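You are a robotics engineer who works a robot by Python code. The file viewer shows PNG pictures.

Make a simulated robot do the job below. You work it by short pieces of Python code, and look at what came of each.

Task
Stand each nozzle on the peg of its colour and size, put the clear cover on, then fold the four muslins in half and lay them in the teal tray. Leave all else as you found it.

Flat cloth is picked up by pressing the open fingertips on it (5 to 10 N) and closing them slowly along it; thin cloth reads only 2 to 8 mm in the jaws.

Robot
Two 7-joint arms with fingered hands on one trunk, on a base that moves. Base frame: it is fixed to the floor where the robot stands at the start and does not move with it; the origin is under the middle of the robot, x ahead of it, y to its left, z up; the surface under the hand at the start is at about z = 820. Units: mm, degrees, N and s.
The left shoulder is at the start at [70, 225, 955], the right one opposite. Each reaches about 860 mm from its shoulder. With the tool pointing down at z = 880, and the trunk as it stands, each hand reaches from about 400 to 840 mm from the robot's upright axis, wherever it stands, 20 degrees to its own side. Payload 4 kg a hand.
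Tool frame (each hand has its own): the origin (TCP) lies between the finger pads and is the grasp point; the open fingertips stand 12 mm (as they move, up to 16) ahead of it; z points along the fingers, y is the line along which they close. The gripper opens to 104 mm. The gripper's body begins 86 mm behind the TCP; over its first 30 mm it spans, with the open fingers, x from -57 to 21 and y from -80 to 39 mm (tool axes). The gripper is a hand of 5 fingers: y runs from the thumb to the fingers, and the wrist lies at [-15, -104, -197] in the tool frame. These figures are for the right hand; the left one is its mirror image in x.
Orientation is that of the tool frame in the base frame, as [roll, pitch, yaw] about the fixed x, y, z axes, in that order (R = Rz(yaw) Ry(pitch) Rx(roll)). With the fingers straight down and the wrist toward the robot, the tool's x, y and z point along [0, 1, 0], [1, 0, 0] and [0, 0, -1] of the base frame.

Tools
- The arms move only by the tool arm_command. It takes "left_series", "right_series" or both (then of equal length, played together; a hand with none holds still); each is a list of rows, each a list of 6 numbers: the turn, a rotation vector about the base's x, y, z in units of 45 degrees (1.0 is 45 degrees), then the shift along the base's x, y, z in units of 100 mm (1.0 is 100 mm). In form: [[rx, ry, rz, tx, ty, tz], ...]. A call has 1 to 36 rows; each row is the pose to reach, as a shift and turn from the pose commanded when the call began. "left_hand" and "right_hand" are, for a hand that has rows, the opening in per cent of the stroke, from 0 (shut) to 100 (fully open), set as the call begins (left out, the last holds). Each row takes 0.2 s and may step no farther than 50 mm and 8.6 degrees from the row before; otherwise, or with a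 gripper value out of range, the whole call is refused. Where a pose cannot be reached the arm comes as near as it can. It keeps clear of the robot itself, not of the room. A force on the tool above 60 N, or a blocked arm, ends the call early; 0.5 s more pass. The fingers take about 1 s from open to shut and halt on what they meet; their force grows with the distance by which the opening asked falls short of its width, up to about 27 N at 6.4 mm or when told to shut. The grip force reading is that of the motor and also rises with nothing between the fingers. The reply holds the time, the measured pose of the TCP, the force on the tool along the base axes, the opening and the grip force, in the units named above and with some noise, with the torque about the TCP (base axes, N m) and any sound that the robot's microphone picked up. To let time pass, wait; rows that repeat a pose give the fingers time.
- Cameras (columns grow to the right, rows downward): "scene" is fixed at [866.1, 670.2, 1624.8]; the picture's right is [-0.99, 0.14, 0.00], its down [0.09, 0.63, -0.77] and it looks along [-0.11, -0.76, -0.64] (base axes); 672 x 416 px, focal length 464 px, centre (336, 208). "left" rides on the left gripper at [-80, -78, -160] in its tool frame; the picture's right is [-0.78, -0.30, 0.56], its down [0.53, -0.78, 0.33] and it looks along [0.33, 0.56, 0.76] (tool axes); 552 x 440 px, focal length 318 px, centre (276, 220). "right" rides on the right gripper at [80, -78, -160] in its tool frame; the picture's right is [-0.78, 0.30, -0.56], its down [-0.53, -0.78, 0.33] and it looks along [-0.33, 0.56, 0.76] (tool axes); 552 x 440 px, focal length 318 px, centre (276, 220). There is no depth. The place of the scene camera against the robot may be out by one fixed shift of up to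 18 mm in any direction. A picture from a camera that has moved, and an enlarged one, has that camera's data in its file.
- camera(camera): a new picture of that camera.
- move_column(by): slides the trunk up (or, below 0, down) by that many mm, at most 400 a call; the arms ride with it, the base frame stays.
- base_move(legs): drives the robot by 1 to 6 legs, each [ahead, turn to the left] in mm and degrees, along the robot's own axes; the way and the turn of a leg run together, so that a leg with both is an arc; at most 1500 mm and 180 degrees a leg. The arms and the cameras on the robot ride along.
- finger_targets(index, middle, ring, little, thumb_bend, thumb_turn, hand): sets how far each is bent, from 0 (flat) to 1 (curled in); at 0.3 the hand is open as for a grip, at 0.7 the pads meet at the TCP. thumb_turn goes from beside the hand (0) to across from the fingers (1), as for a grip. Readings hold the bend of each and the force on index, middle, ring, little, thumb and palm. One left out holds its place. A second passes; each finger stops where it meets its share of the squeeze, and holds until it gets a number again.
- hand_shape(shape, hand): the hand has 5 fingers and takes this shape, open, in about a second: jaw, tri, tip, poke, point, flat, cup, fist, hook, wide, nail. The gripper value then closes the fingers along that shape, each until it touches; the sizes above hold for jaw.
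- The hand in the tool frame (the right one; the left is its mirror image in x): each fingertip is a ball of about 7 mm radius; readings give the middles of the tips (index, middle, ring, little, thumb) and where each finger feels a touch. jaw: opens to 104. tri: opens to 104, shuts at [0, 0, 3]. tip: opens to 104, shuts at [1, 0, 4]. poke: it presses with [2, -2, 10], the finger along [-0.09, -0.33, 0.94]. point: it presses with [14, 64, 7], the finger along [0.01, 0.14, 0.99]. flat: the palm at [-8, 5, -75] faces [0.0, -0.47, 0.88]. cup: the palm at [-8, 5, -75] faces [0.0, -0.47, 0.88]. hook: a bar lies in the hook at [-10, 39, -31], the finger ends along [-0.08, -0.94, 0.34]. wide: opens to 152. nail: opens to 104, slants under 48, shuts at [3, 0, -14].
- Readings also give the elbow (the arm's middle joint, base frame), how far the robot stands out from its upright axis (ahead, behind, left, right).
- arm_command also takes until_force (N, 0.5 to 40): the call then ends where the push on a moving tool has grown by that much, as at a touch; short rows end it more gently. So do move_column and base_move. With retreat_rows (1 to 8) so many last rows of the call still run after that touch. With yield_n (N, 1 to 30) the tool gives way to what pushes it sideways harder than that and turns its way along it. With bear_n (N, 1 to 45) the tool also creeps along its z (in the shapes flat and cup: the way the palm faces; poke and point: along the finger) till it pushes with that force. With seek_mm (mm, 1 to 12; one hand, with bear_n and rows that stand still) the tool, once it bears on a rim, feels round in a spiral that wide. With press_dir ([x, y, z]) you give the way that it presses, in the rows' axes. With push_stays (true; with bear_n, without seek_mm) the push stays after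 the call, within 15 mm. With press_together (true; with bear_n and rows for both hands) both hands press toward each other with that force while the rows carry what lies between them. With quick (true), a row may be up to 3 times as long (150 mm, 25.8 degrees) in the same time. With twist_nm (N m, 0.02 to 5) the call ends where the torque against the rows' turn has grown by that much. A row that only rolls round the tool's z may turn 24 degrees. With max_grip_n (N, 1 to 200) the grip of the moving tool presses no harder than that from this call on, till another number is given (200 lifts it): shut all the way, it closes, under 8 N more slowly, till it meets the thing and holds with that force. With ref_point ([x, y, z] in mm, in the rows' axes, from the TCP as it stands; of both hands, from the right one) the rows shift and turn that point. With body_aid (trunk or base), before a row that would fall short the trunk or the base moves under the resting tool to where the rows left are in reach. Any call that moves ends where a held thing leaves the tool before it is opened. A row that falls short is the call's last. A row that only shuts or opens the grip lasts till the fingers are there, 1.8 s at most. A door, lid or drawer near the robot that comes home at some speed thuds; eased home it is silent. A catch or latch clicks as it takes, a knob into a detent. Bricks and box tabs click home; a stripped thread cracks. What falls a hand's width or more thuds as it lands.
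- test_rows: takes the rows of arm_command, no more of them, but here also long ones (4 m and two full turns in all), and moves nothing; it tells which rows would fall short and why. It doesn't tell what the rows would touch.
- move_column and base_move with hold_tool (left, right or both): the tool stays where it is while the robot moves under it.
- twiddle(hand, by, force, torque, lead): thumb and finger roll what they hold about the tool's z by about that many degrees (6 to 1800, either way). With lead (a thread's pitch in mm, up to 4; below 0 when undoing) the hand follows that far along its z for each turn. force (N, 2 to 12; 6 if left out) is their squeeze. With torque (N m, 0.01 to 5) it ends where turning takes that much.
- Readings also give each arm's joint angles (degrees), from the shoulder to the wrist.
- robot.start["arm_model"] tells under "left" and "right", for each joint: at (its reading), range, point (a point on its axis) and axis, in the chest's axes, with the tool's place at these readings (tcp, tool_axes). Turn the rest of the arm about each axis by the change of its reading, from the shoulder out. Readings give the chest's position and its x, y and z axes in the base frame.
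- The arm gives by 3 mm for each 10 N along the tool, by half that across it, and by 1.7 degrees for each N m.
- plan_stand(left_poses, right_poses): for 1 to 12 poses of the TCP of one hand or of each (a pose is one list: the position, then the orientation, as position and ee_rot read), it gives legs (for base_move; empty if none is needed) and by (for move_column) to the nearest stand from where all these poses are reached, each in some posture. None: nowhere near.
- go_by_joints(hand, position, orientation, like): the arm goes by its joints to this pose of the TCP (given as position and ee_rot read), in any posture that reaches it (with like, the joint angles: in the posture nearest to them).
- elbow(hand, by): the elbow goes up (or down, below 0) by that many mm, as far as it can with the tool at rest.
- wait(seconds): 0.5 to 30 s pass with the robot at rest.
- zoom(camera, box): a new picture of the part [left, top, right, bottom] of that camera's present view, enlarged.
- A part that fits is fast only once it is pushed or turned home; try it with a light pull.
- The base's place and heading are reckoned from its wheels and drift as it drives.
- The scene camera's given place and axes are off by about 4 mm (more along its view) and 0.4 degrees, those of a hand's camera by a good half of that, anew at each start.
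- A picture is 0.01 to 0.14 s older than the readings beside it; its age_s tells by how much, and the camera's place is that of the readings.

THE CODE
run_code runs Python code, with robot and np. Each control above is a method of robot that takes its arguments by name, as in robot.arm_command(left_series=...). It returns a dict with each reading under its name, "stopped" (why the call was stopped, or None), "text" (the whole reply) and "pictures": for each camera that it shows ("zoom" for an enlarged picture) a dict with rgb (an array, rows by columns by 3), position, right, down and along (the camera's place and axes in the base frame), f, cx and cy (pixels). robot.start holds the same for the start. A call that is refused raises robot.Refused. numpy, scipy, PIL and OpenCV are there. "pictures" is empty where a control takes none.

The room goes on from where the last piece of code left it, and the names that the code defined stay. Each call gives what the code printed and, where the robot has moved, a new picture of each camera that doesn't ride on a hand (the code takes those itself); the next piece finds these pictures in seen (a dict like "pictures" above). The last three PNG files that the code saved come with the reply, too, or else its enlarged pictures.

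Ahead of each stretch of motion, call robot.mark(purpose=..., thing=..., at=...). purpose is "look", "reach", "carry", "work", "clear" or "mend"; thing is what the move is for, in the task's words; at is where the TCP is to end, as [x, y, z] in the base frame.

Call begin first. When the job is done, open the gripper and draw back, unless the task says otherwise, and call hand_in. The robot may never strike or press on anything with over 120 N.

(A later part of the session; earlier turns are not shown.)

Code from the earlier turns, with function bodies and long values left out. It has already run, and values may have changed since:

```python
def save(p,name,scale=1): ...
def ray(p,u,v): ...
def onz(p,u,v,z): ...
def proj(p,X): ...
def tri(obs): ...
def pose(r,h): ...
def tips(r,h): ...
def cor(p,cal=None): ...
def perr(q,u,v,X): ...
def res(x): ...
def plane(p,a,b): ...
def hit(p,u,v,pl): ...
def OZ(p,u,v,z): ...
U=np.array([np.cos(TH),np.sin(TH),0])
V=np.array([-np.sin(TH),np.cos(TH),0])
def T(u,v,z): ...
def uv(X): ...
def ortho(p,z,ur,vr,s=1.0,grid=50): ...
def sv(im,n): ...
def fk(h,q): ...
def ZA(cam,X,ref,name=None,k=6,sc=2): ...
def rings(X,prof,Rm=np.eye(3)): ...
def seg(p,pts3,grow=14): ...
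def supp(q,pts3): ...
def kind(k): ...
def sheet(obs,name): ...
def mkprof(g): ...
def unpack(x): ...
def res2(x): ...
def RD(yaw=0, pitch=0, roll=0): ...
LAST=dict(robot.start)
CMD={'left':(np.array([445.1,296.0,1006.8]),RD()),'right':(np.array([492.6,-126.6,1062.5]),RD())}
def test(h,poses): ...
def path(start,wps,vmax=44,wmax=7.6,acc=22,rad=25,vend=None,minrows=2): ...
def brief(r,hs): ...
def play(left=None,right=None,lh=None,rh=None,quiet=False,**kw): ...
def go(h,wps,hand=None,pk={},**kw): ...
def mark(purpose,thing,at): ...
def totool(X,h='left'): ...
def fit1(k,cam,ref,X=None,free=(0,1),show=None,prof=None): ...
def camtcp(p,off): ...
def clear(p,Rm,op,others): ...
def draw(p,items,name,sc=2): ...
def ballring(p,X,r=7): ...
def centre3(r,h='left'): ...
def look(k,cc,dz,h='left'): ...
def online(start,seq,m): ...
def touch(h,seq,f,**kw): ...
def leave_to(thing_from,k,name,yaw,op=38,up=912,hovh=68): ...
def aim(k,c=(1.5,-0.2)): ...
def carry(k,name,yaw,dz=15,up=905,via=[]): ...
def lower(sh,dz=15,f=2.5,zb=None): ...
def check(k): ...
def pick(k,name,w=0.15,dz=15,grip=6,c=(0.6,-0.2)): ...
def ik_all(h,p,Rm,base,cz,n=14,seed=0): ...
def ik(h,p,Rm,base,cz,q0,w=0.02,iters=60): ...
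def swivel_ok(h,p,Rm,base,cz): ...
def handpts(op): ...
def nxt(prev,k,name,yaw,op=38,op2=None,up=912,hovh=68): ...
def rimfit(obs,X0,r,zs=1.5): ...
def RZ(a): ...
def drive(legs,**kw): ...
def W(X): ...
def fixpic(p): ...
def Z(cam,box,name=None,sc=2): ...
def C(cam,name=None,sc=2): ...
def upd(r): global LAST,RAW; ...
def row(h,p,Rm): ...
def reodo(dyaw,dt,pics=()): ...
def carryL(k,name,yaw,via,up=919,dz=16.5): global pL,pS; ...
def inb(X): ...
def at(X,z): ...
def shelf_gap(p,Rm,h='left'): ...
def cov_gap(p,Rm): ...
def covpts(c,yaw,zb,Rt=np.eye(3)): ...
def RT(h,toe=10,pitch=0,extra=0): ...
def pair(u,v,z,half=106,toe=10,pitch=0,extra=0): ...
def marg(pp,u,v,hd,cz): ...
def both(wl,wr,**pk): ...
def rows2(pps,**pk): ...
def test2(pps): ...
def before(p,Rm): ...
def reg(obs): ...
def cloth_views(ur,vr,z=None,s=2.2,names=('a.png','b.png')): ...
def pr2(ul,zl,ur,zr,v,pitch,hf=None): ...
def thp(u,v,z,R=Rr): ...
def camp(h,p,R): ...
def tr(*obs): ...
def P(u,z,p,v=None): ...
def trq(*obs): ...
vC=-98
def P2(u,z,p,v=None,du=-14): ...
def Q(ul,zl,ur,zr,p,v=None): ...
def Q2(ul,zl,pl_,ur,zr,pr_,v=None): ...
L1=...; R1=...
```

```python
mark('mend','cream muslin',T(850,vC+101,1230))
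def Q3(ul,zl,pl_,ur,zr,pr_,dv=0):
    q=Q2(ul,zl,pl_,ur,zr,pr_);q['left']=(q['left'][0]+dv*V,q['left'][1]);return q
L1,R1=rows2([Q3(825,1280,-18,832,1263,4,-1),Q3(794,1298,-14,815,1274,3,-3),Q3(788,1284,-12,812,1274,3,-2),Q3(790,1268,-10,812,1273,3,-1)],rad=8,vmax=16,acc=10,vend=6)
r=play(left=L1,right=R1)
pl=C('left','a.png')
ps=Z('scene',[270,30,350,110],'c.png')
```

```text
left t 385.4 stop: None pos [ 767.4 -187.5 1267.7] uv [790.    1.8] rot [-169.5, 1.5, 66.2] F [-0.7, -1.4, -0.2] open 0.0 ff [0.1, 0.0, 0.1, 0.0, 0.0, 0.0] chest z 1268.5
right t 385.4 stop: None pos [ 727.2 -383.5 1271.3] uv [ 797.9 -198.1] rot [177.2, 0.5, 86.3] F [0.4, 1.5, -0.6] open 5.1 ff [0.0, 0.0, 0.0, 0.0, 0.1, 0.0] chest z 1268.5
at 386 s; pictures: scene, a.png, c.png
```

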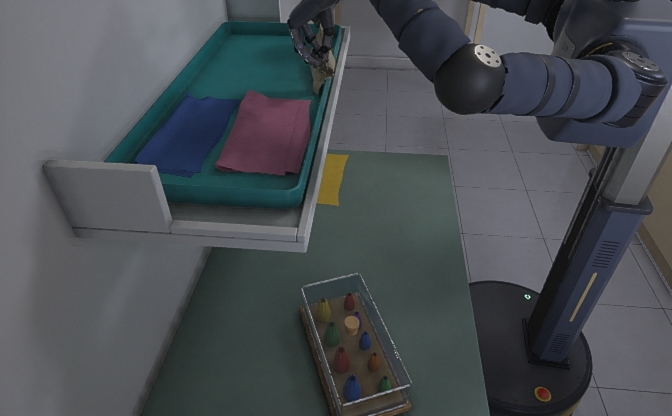

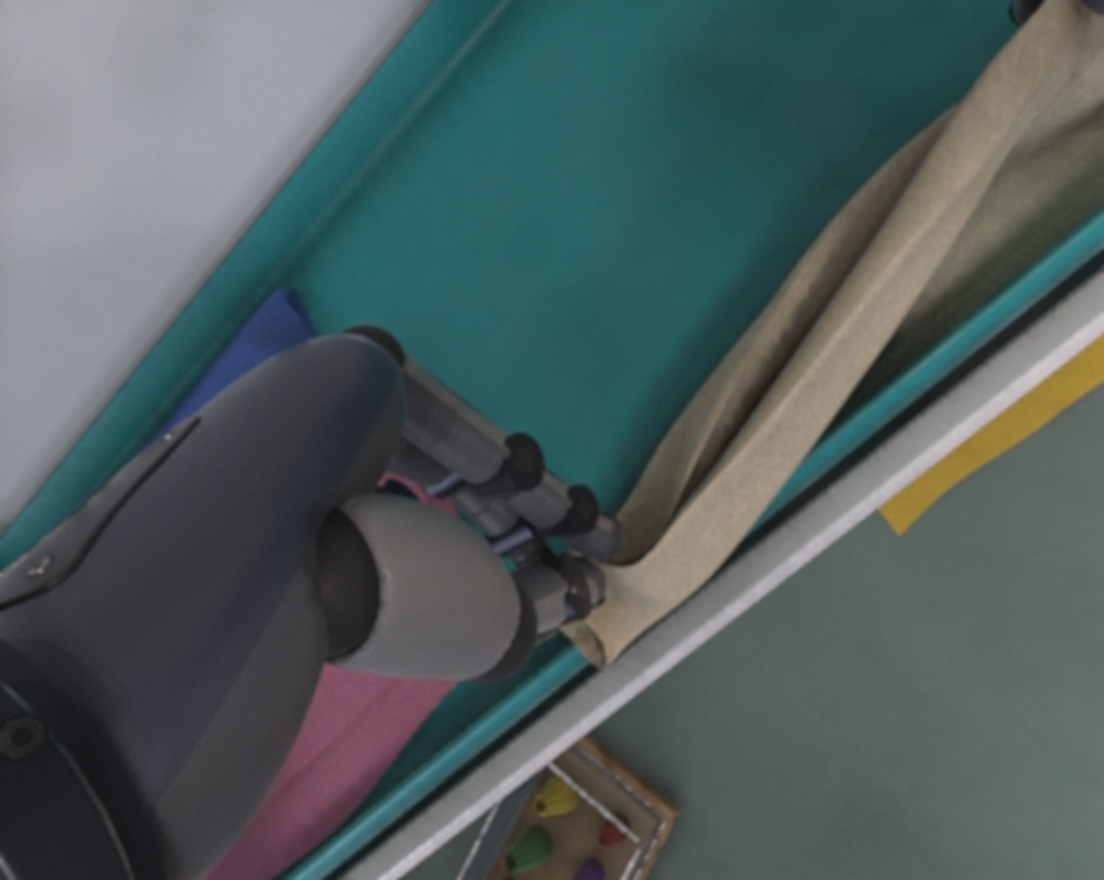

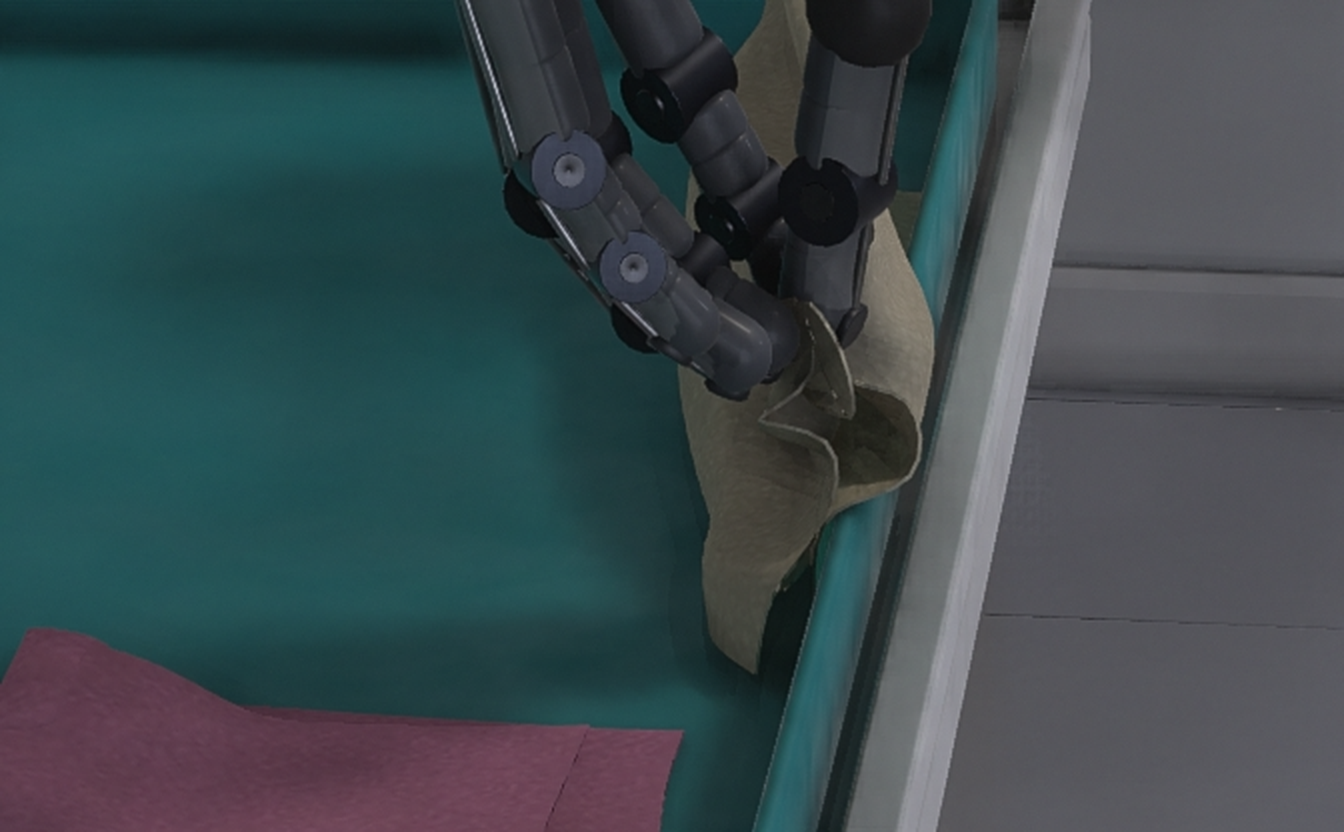

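```python
for nm,px in [('lower corner',(755,672)),('hem bulge',(706,620)),('kink',(835,455)),('kink1',(762,420)),('top corner?',(815,560))]:
    print(nm,[uv(hit(ps,px[0]/2,px[1]/2,(V,v))).round() for v in (20,30,40)],uv(OZ(ps,px[0]/2,px[1]/2,1203)).round())
```

```text
lower corner [array([ 793.,   20., 1200.]), array([ 792.,   30., 1205.]), array([ 790.,   40., 1210.])] [ 792.   26. 1203.]
hem bulge [array([ 802.,   20., 1210.]), array([ 801.,   30., 1215.]), array([ 799.,   40., 1220.])] [ 804.    5. 1203.]
kink [array([ 777.,   20., 1244.]), array([ 776.,   30., 1248.]), array([ 774.,   40., 1253.])] [ 788.  -73. 1203.]
kink1 [array([ 790.,   20., 1250.]), array([ 789.,   30., 1255.]), array([ 788.,   40., 1259.])] [ 805.  -89. 1203.]
top corner? [array([ 781.,   20., 1223.]), array([ 780.,   30., 1228.]), array([ 779.,   40., 1232.])] [ 787.  -23. 1203.]
at 386 s; pictures: none, as the robot has not moved
```

```python
mark('carry','cream muslin',T(855,vC+101,1230))
L1,R1=rows2([Q3(808,1268,-12,818,1271,3),Q3(826,1261,-15,830,1265,4),Q3(843,1248,-18,846,1250,4),Q3(854,1232,-18,858,1234,2)],rad=8,vmax=12,acc=8,vend=6)
r=play(left=L1,right=R1)
cloth_views((760,980),(-250,70),z=1206,s=2.1)
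pr=C('right','b.png')
ps=Z('scene',[250,10,350,110],'c.png')
```

```text
!! off by right [ 1.8  0.7 -2.5]
left t 387.9 stop: None pos [ 830.3 -199.8 1230.9] uv [854.    4.9] rot [-162.1, 3.3, 66.6] F [0.2, -0.4, -0.3] open 0.0 ff [0.0, 0.0, 0.1, 0.0, 0.0, 0.0] chest z 1268.6
right t 387.9 stop: None pos [ 773.4 -395.2 1231.5] uv [ 845.6 -198.4] rot [178.0, 0.5, 86.4] F [-0.3, 0.3, -0.5] open 5.1 ff [0.0, 0.1, 0.1, 0.0, 0.0, 0.0] chest z 1268.6
at 388 s; pictures: scene, a.png, b.png, c.png
```

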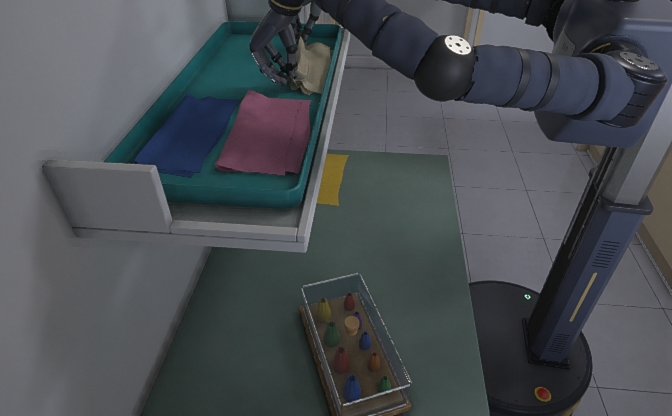

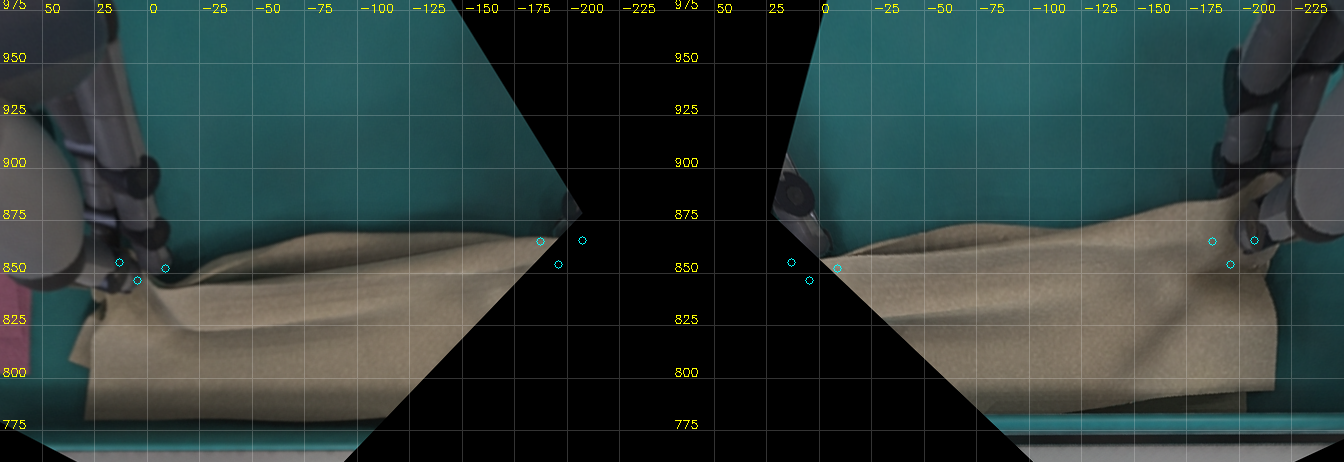

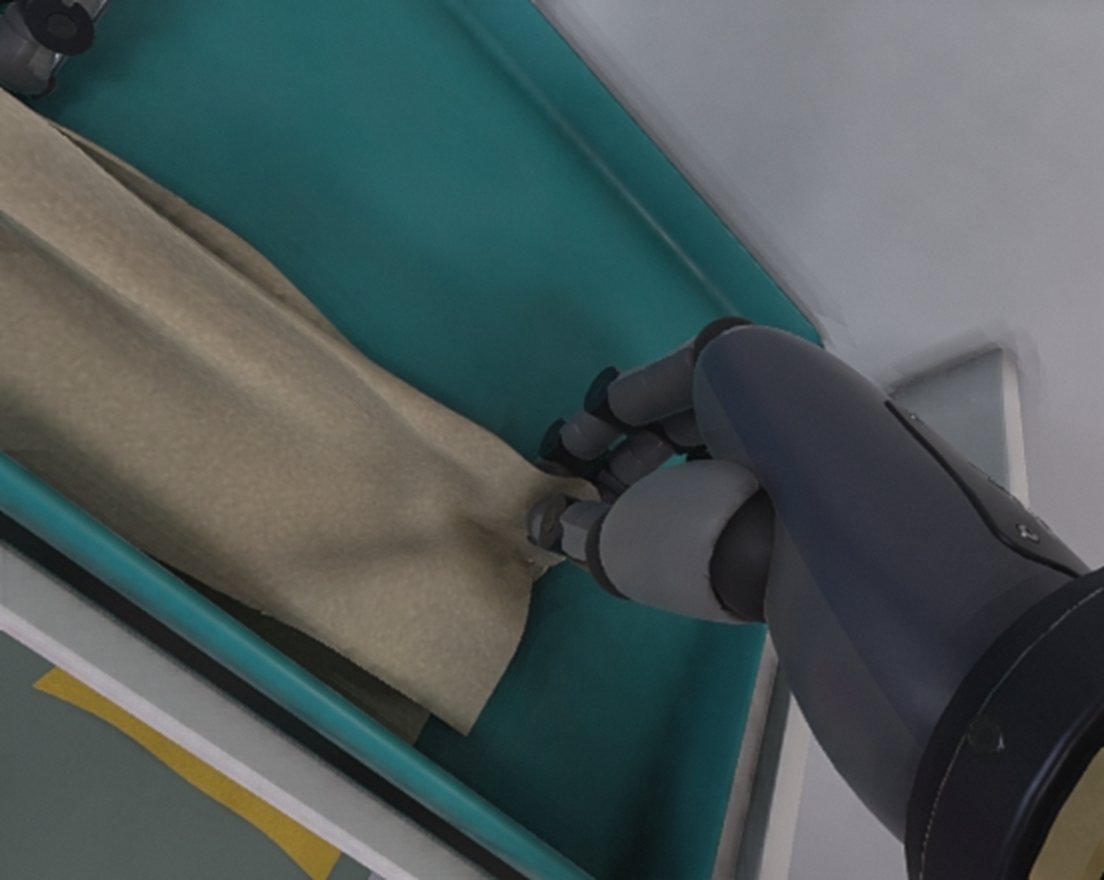

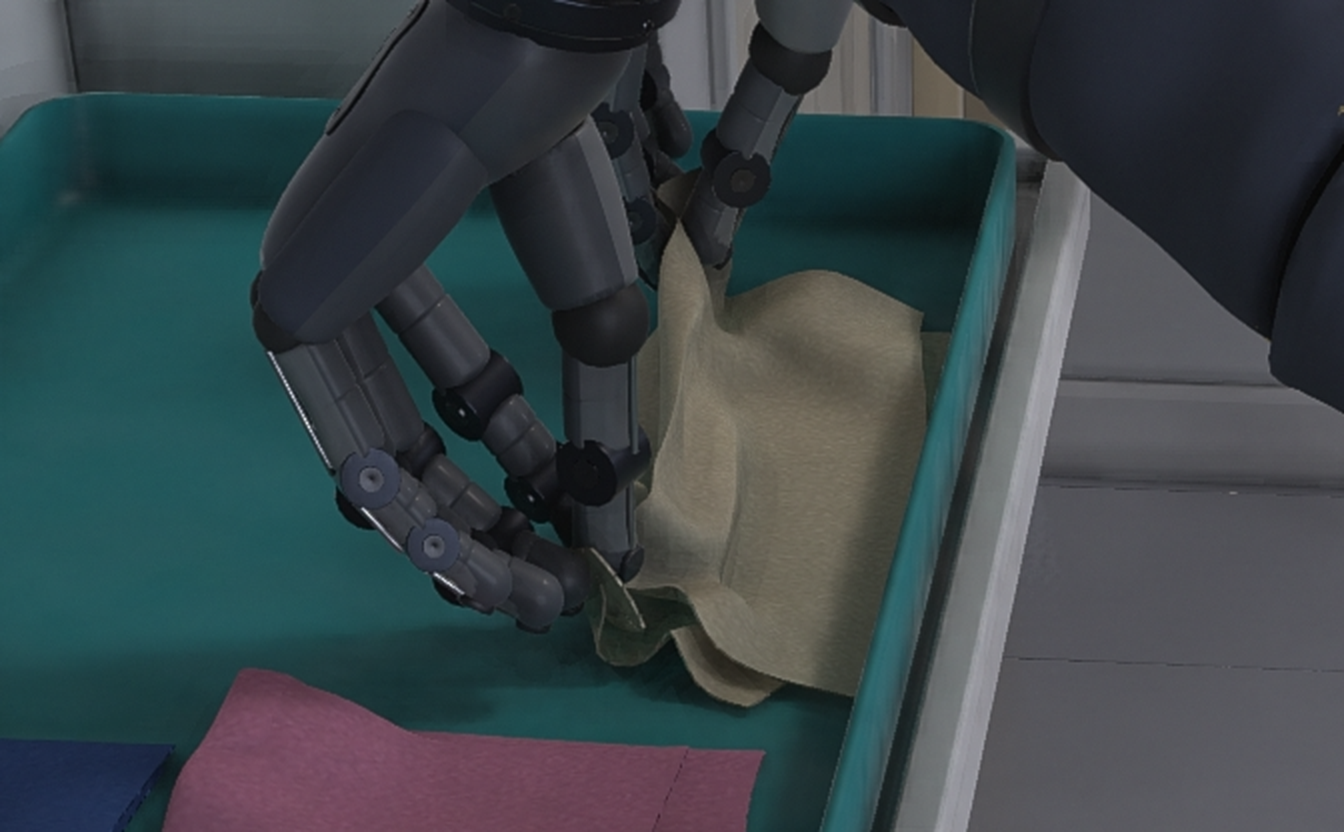

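```python
L1,R1=rows2([Q3(872,1232,-16,864,1234,0),Q3(888,1230,-14,872,1234,-2)],rad=8,vmax=10,acc=8,vend=6)
r=play(left=L1,right=R1)
cloth_views((760,980),(-250,70),z=1206,s=2.1)
ps=Z('scene',[250,10,350,110],'c.png')
```

```text
left t 389.3 stop: None pos [ 863.8 -209.  1229.8] uv [888.7   4. ] rot [-166.0, 2.4, 66.3] F [-0.1, -0.4, 0.1] open 0.0 ff [0.1, 0.1, 0.0, 0.0, 0.0, 0.0] chest z 1268.6
right t 389.3 stop: None pos [ 785.7 -399.3 1234. ] uv [ 858.5 -199.5] rot [-178.1, -0.3, 86.3] F [0.4, 0.8, 0.8] open 5.1 ff [0.0, 0.0, 0.0, 0.0, 0.0, 0.0] chest z 1268.6
at 389 s; pictures: scene, a.png, c.png
```

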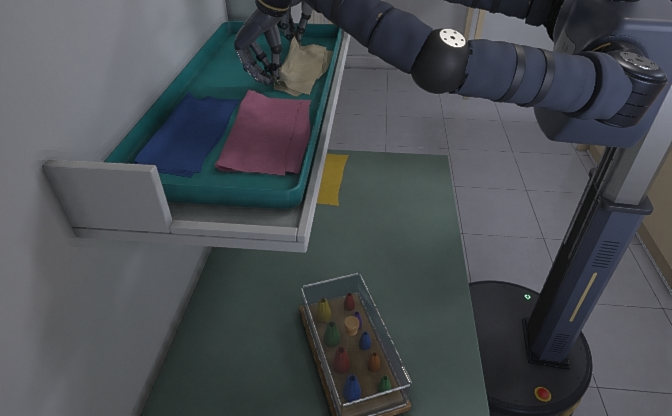

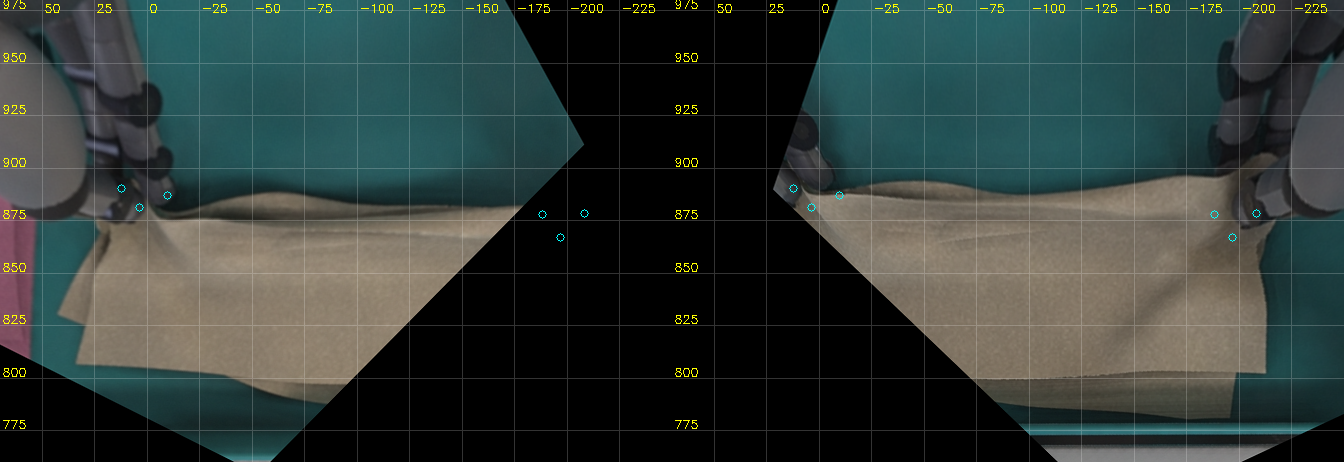

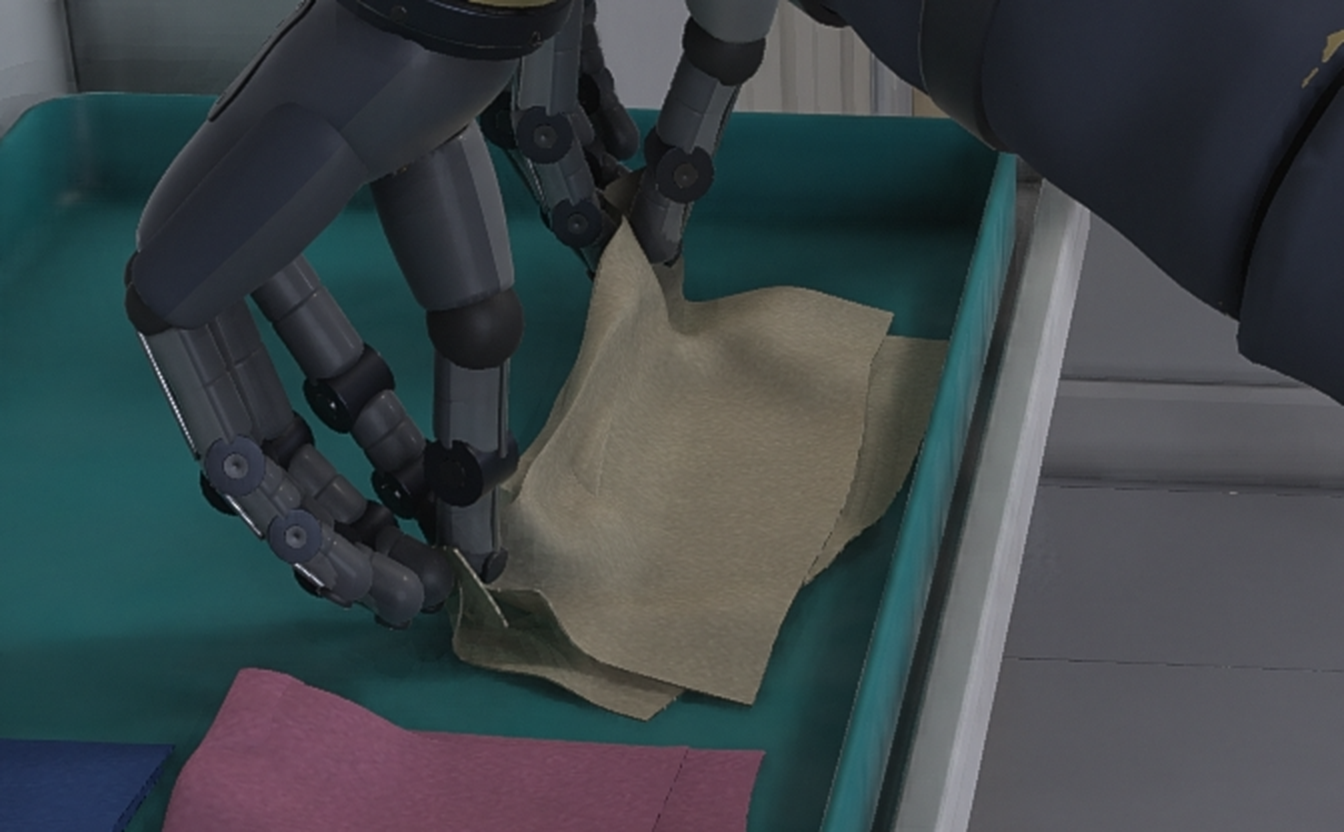

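```python
mark('clear','cream muslin',T(890,vC+101,1275))
q=[Q3(892,1233,-13,874,1236,-2),Q3(897,1238,-12,878,1240,-2),Q3(900,1246,-10,882,1248,-1)]
r=play(left=[x['left'] for x in q],right=[x['right'] for x in q],lh=50,rh=50,max_grip_n=200)
L1,R1=rows2([Q3(895,1275,-2,900,1275,0)],vmax=16,acc=10,vend=6)
r=play(left=L1,right=R1)
cloth_views((760,980),(-250,70),z=1206,s=2.1)
pr=C('right','b.png')
ps=Z('scene',[250,10,350,110],'c.png')
```

```text
left t 390.3 stop: None pos [ 873.4 -211.5 1244.3] uv [898.6   3.9] rot [-169.6, 1.5, 66.1] F [-0.8, -0.2, 0.2] open 49.8 ff [0.0, 0.0, 0.1, 0.1, 0.1, 0.1] chest z 1268.5
right t 390.3 stop: None pos [ 796.3 -401.2 1247.1] uv [ 869.2 -198.8] rot [-178.9, -0.2, 86.4] F [-0.2, 1.0, 0.1] open 50.7 ff [0.1, 0.0, 0.1, 0.1, 0.1, 0.1] chest z 1268.5
left t 391.6 stop: None pos [ 868.8 -210.5 1274.1] uv [893.9   3.8] rot [-177.5, 0.3, 66.0] F [0.6, -0.2, -0.7] open 51.6 ff [0.0, 0.0, 0.0, 0.0, 0.0, 0.0] chest z 1268.5
right t 391.6 stop: None pos [ 813.2 -405.4 1272.7] uv [ 886.6 -198.8] rot [-179.7, -0.1, 86.3] F [0.6, -0.2, -0.4] open 51.7 ff [0.0, 0.1, 0.1, 0.1, 0.0, 0.0] chest z 1268.5
at 392 s; pictures: scene, a.png, b.png, c.png
```

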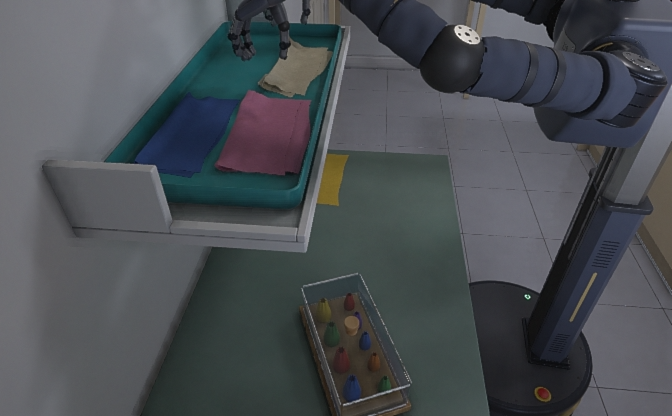

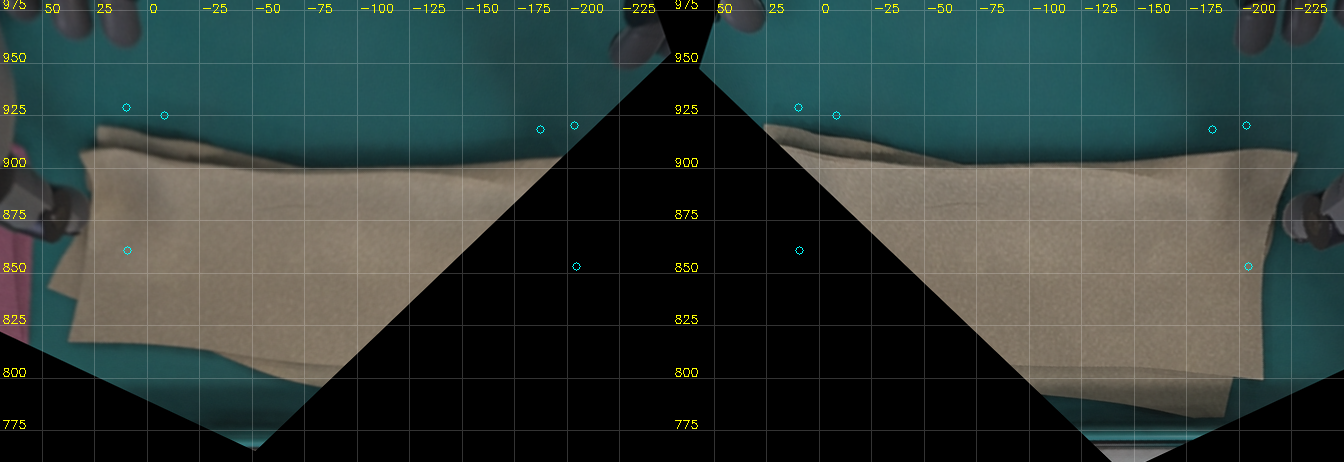

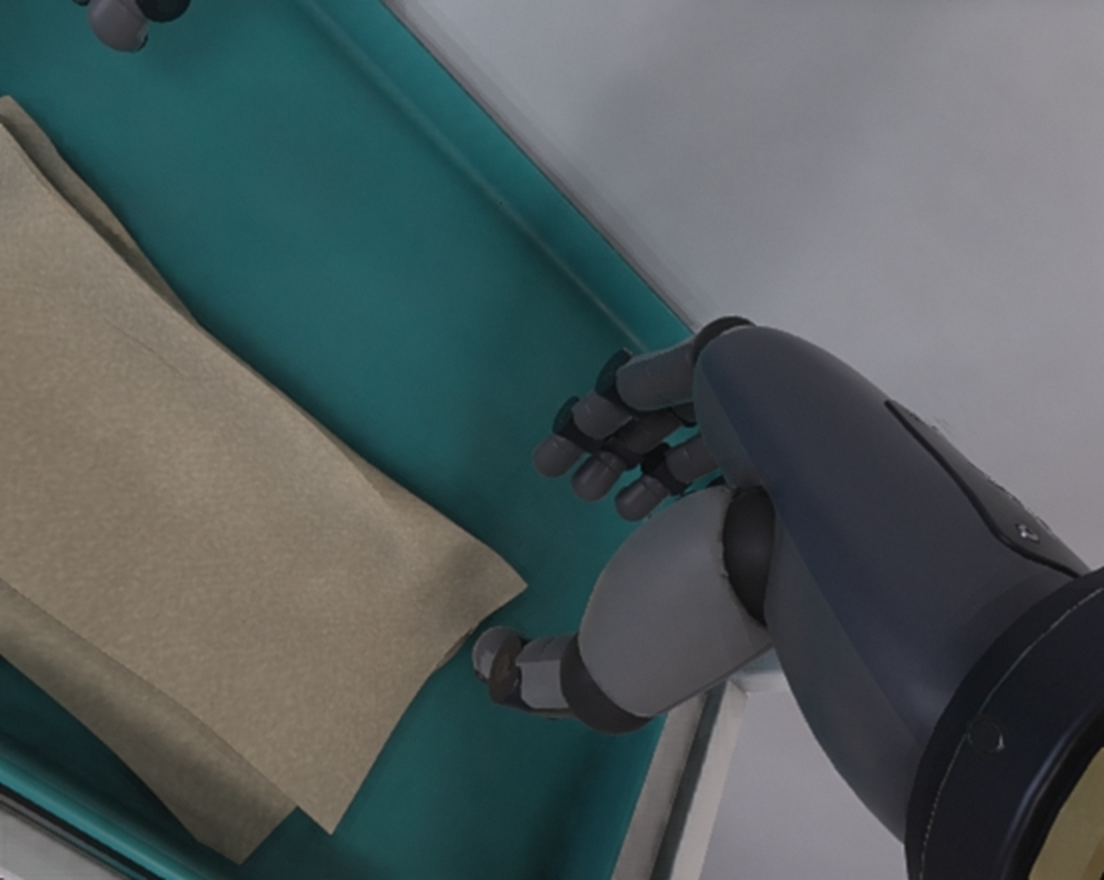

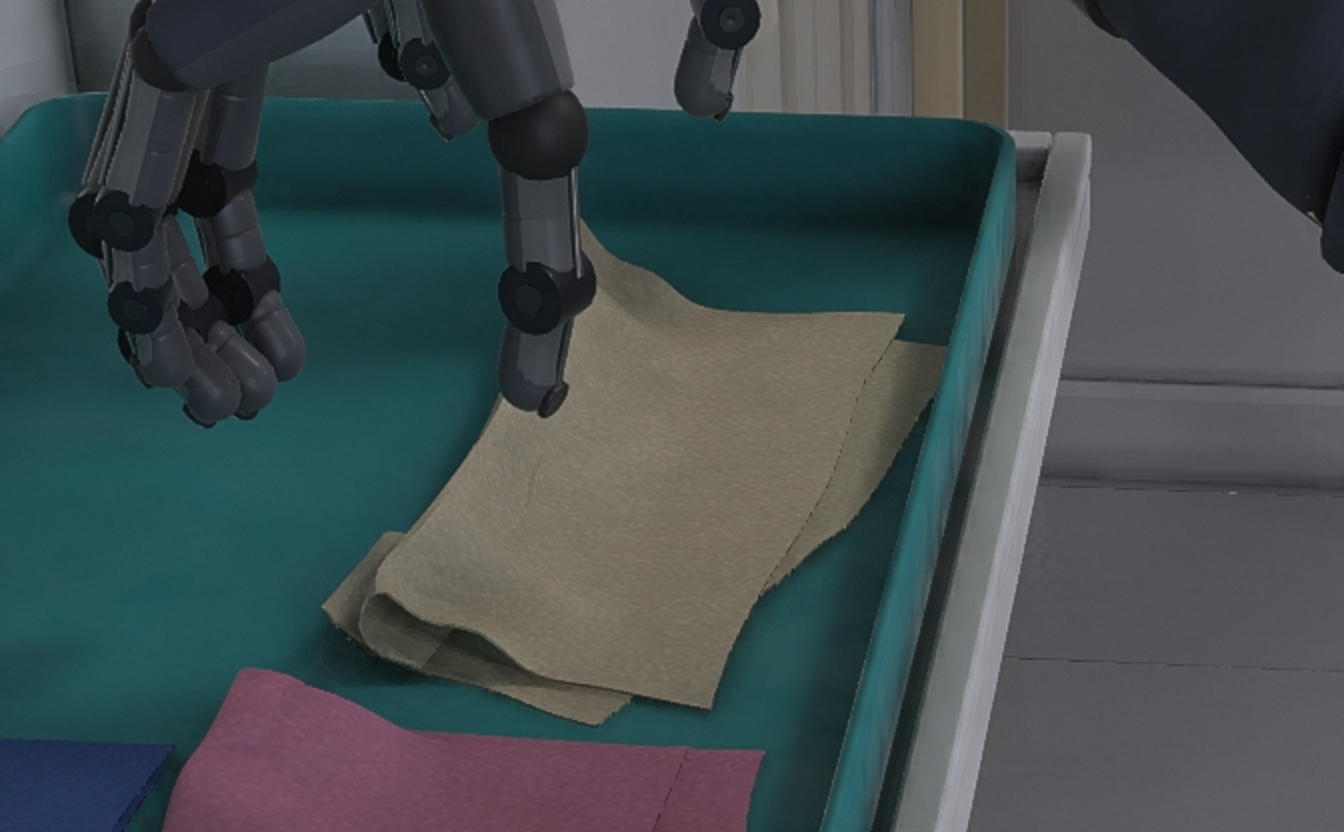

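```python
Rl1=RT('left',20,16);Rr1=RT('right',16,16)
pL=thp(824,23,1216,Rl1);pR=thp(791,-171,1216,Rr1)
print(np.linalg.norm(camp('left',*pL)-camp('right',*pR)))
mark('mend','cream muslin',thp(795,-195,1212,Rr1)[0])
L1,R1=both([thp(826,22,1246,Rl1),pL],[thp(794,-173,1250,Rr1),pR],vmax=24,acc=12,rad=12,vend=5)
r=play(left=L1,right=R1,lh=100,rh=100)
for h in ('left','right'): print(uv(tips(LAST,h)).round(1)[[0,1,4]])
cloth_views((760,980),(-250,70),z=1206,s=2.1)
ps=Z('scene',[250,10,350,110],'c.png')
```

```text
60.11936106426127
left t 393.4 stop: None pos [ 852.  -207.5 1232.1] uv [876.9   2.6] rot [165.3, -5.3, 56.6] F [0.9, 0.3, 0.1] open 97.0 ff [0.1, 0.0, 0.0, 0.1, 0.0, 0.0] chest z 1268.9
right t 393.4 stop: None pos [ 783.9 -353.2 1232.9] uv [ 845.7 -155.1] rot [164.9, 4.2, 91.7] F [0.3, -0.6, -0.8] open 98.1 ff [0.1, 0.0, 0.1, 0.0, 0.0, 0.0] chest z 1268.9
[[ 930.   -24.  1243.4]
 [ 934.4   -7.4 1244.5]
 [ 824.    23.1 1216.6]]
[[ 894.5 -135.2 1242.7]
 [ 904.7 -149.3 1245.5]
 [ 790.2 -171.8 1215.6]]
at 394 s; pictures: scene, a.png, c.png
```

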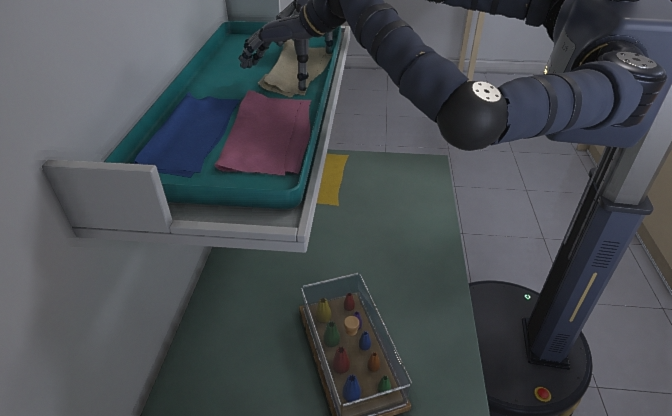

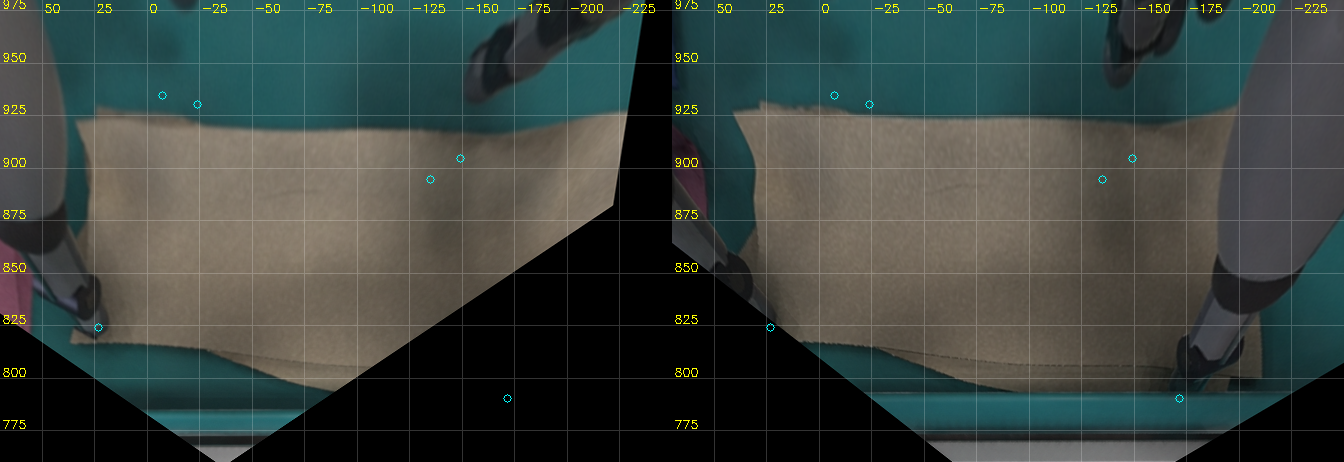

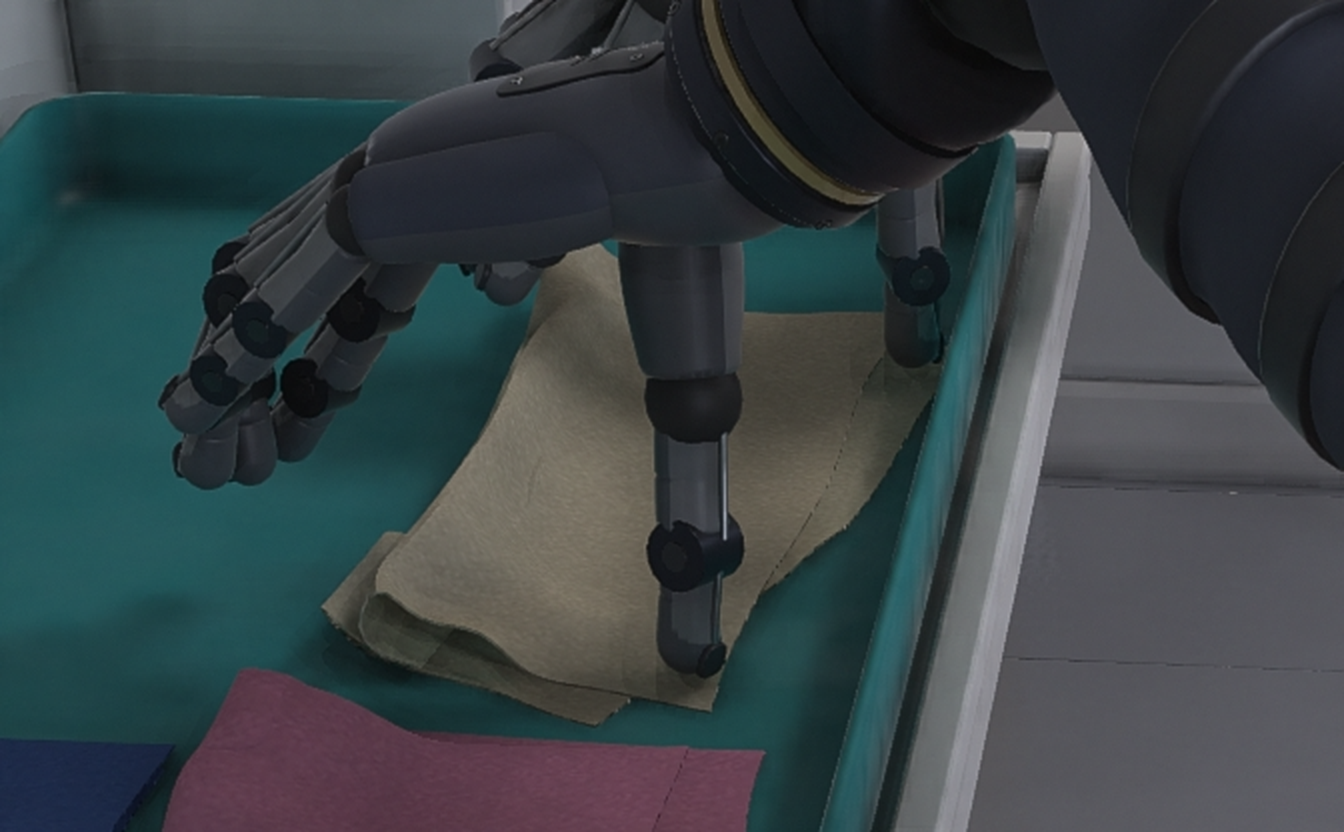

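```python
pl0,Rl0=CMD['left'];pr0,Rr0=CMD['right']
n=5
r=play(left=[(pl0,Rl0)]*4+[(pl0+(U*5+V*2)*k/n,Rl0) for k in range(1,n+1)],right=[(pr0,Rr0)]*4+[(pr0+(U*3-22*V)*k/n,Rr0) for k in range(1,n+1)],bear_n=4,press_dir=[0,0,-1])
for h in ('left','right'): print(uv(tips(LAST,h)).round(1)[4])
cloth_views((760,980),(-250,70),z=1206,s=2.1)
ps=Z('scene',[250,10,350,110],'c.png')
```

```text
left t 398.2 stop: None pos [ 855.4 -206.2 1227.9] uv [879.9   4.7] rot [165.7, -5.2, 56.7] F [-1.7, 0.7, 2.6] open 95.2 ff [0.0, 0.0, 0.0, 0.0, 3.2, 0.0] chest z 1268.5
right t 398.2 stop: None pos [ 781.2 -373.7 1227.8] uv [ 848.  -175.7] rot [165.1, 4.3, 91.7] F [0.3, 1.3, 2.6] open 103.2 ff [0.0, 0.1, 0.0, 0.1, 0.3, 0.0] chest z 1268.5
[ 827.9   24.5 1212.7]
[ 792.2 -192.9 1211.3]
at 399 s; pictures: scene, a.png, c.png
```

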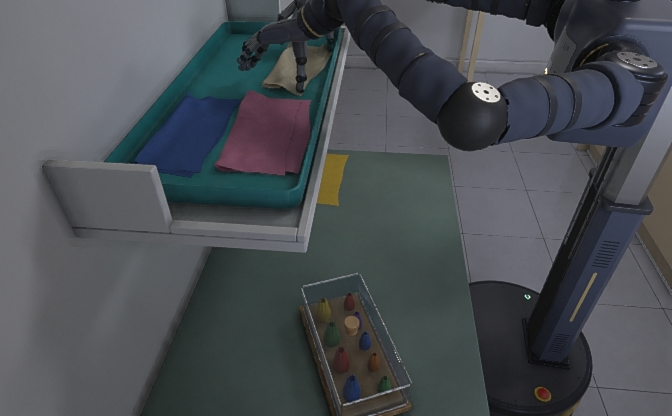

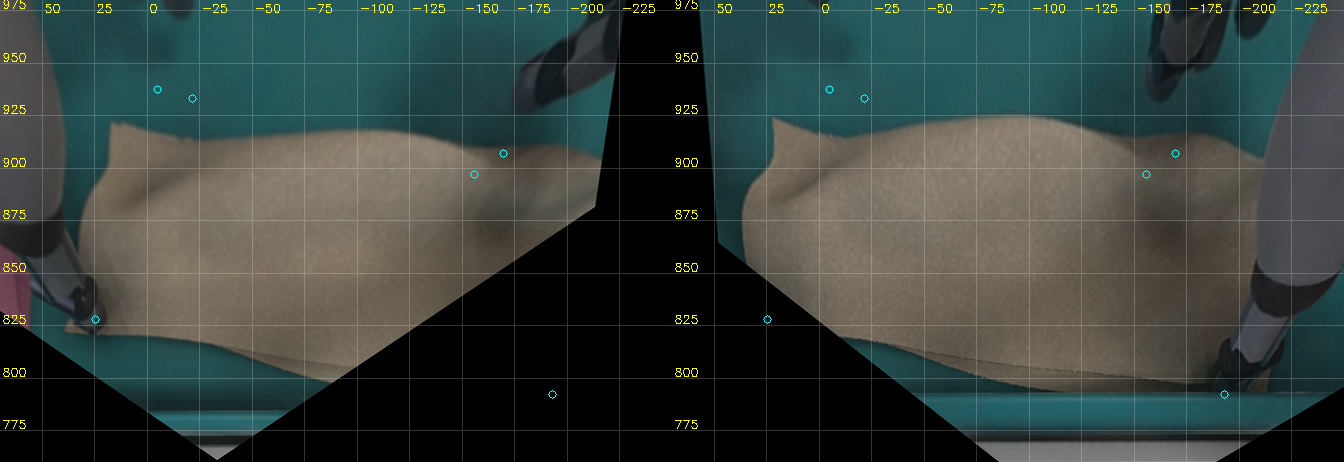

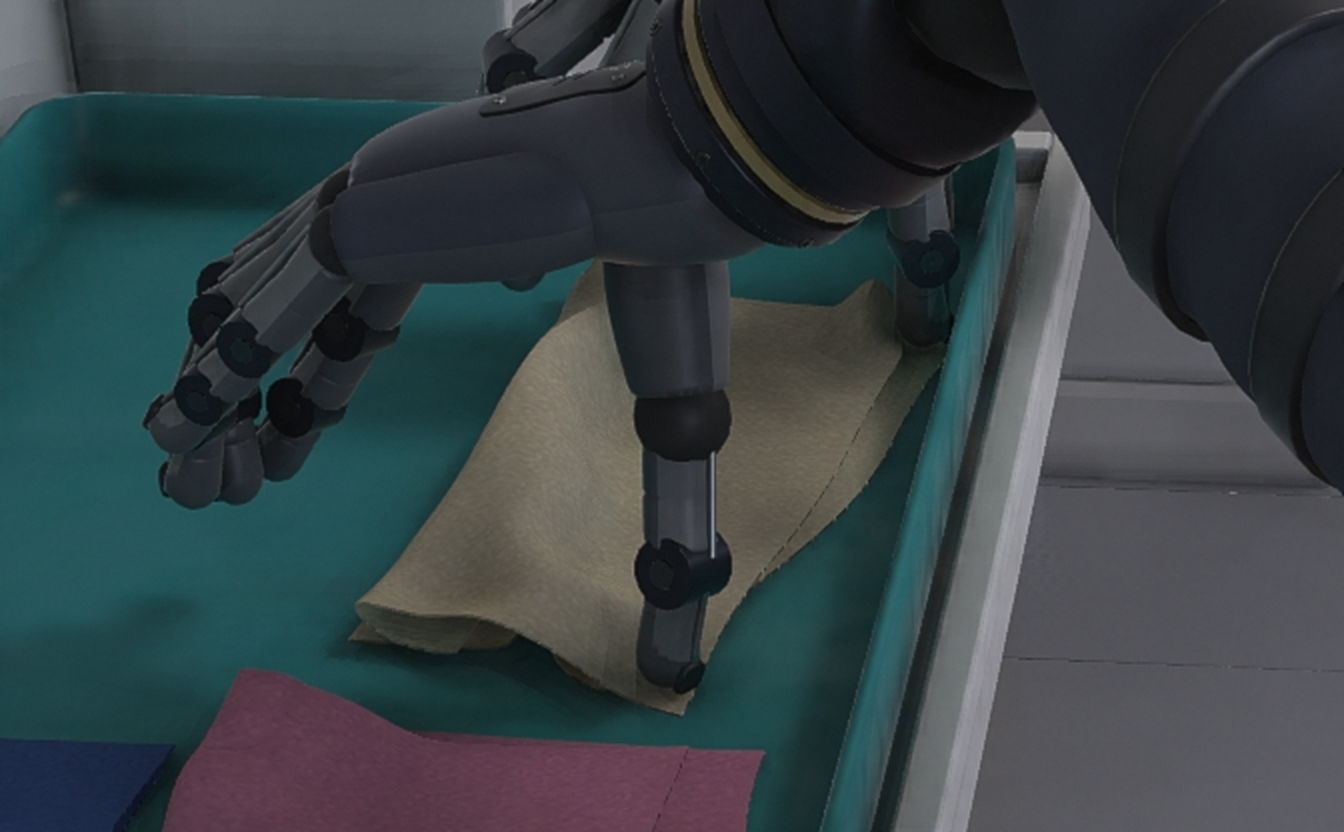

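```python
mark('clear','cream muslin',T(860,vC+101,1295))
pl0,Rl0=CMD['left'];pr0,Rr0=CMD['right']
L1,R1=both([(pl0+[0,0,22],Rl0),(T(862,4,1296),RT('left',12,6))],[(pr0+[0,0,22],Rr0),(T(858,-196,1296),RT('right',12,6))],vmax=30,acc=12)
r=play(left=L1,right=R1)
cloth_views((760,980),(-250,70),z=1206,s=2.1)
ps=Z('scene',[250,10,350,110],'c.png')
pl=C('left');z=ZA('left',T(860,25,1210),pl,'b.png',k=2.5)
```

```text
left t 400.4 stop: None pos [ 839.5 -202.5 1294.1] uv [863.6   4.5] rot [173.6, -1.5, 63.9] F [-1.0, 0.2, 0.2] open 101.2 ff [0.0, 0.1, 0.0, 0.0, 0.0, 0.0] chest z 1268.9
right t 400.4 stop: None pos [ 786.3 -396.9 1294.8] uv [ 858.5 -197. ] rot [173.9, 1.3, 88.3] F [1.0, 0.0, -0.8] open 100.6 ff [0.0, 0.1, 0.0, 0.0, 0.1, 0.0] chest z 1268.9
at 400 s; pictures: scene, a.png, c.png, b.png
```

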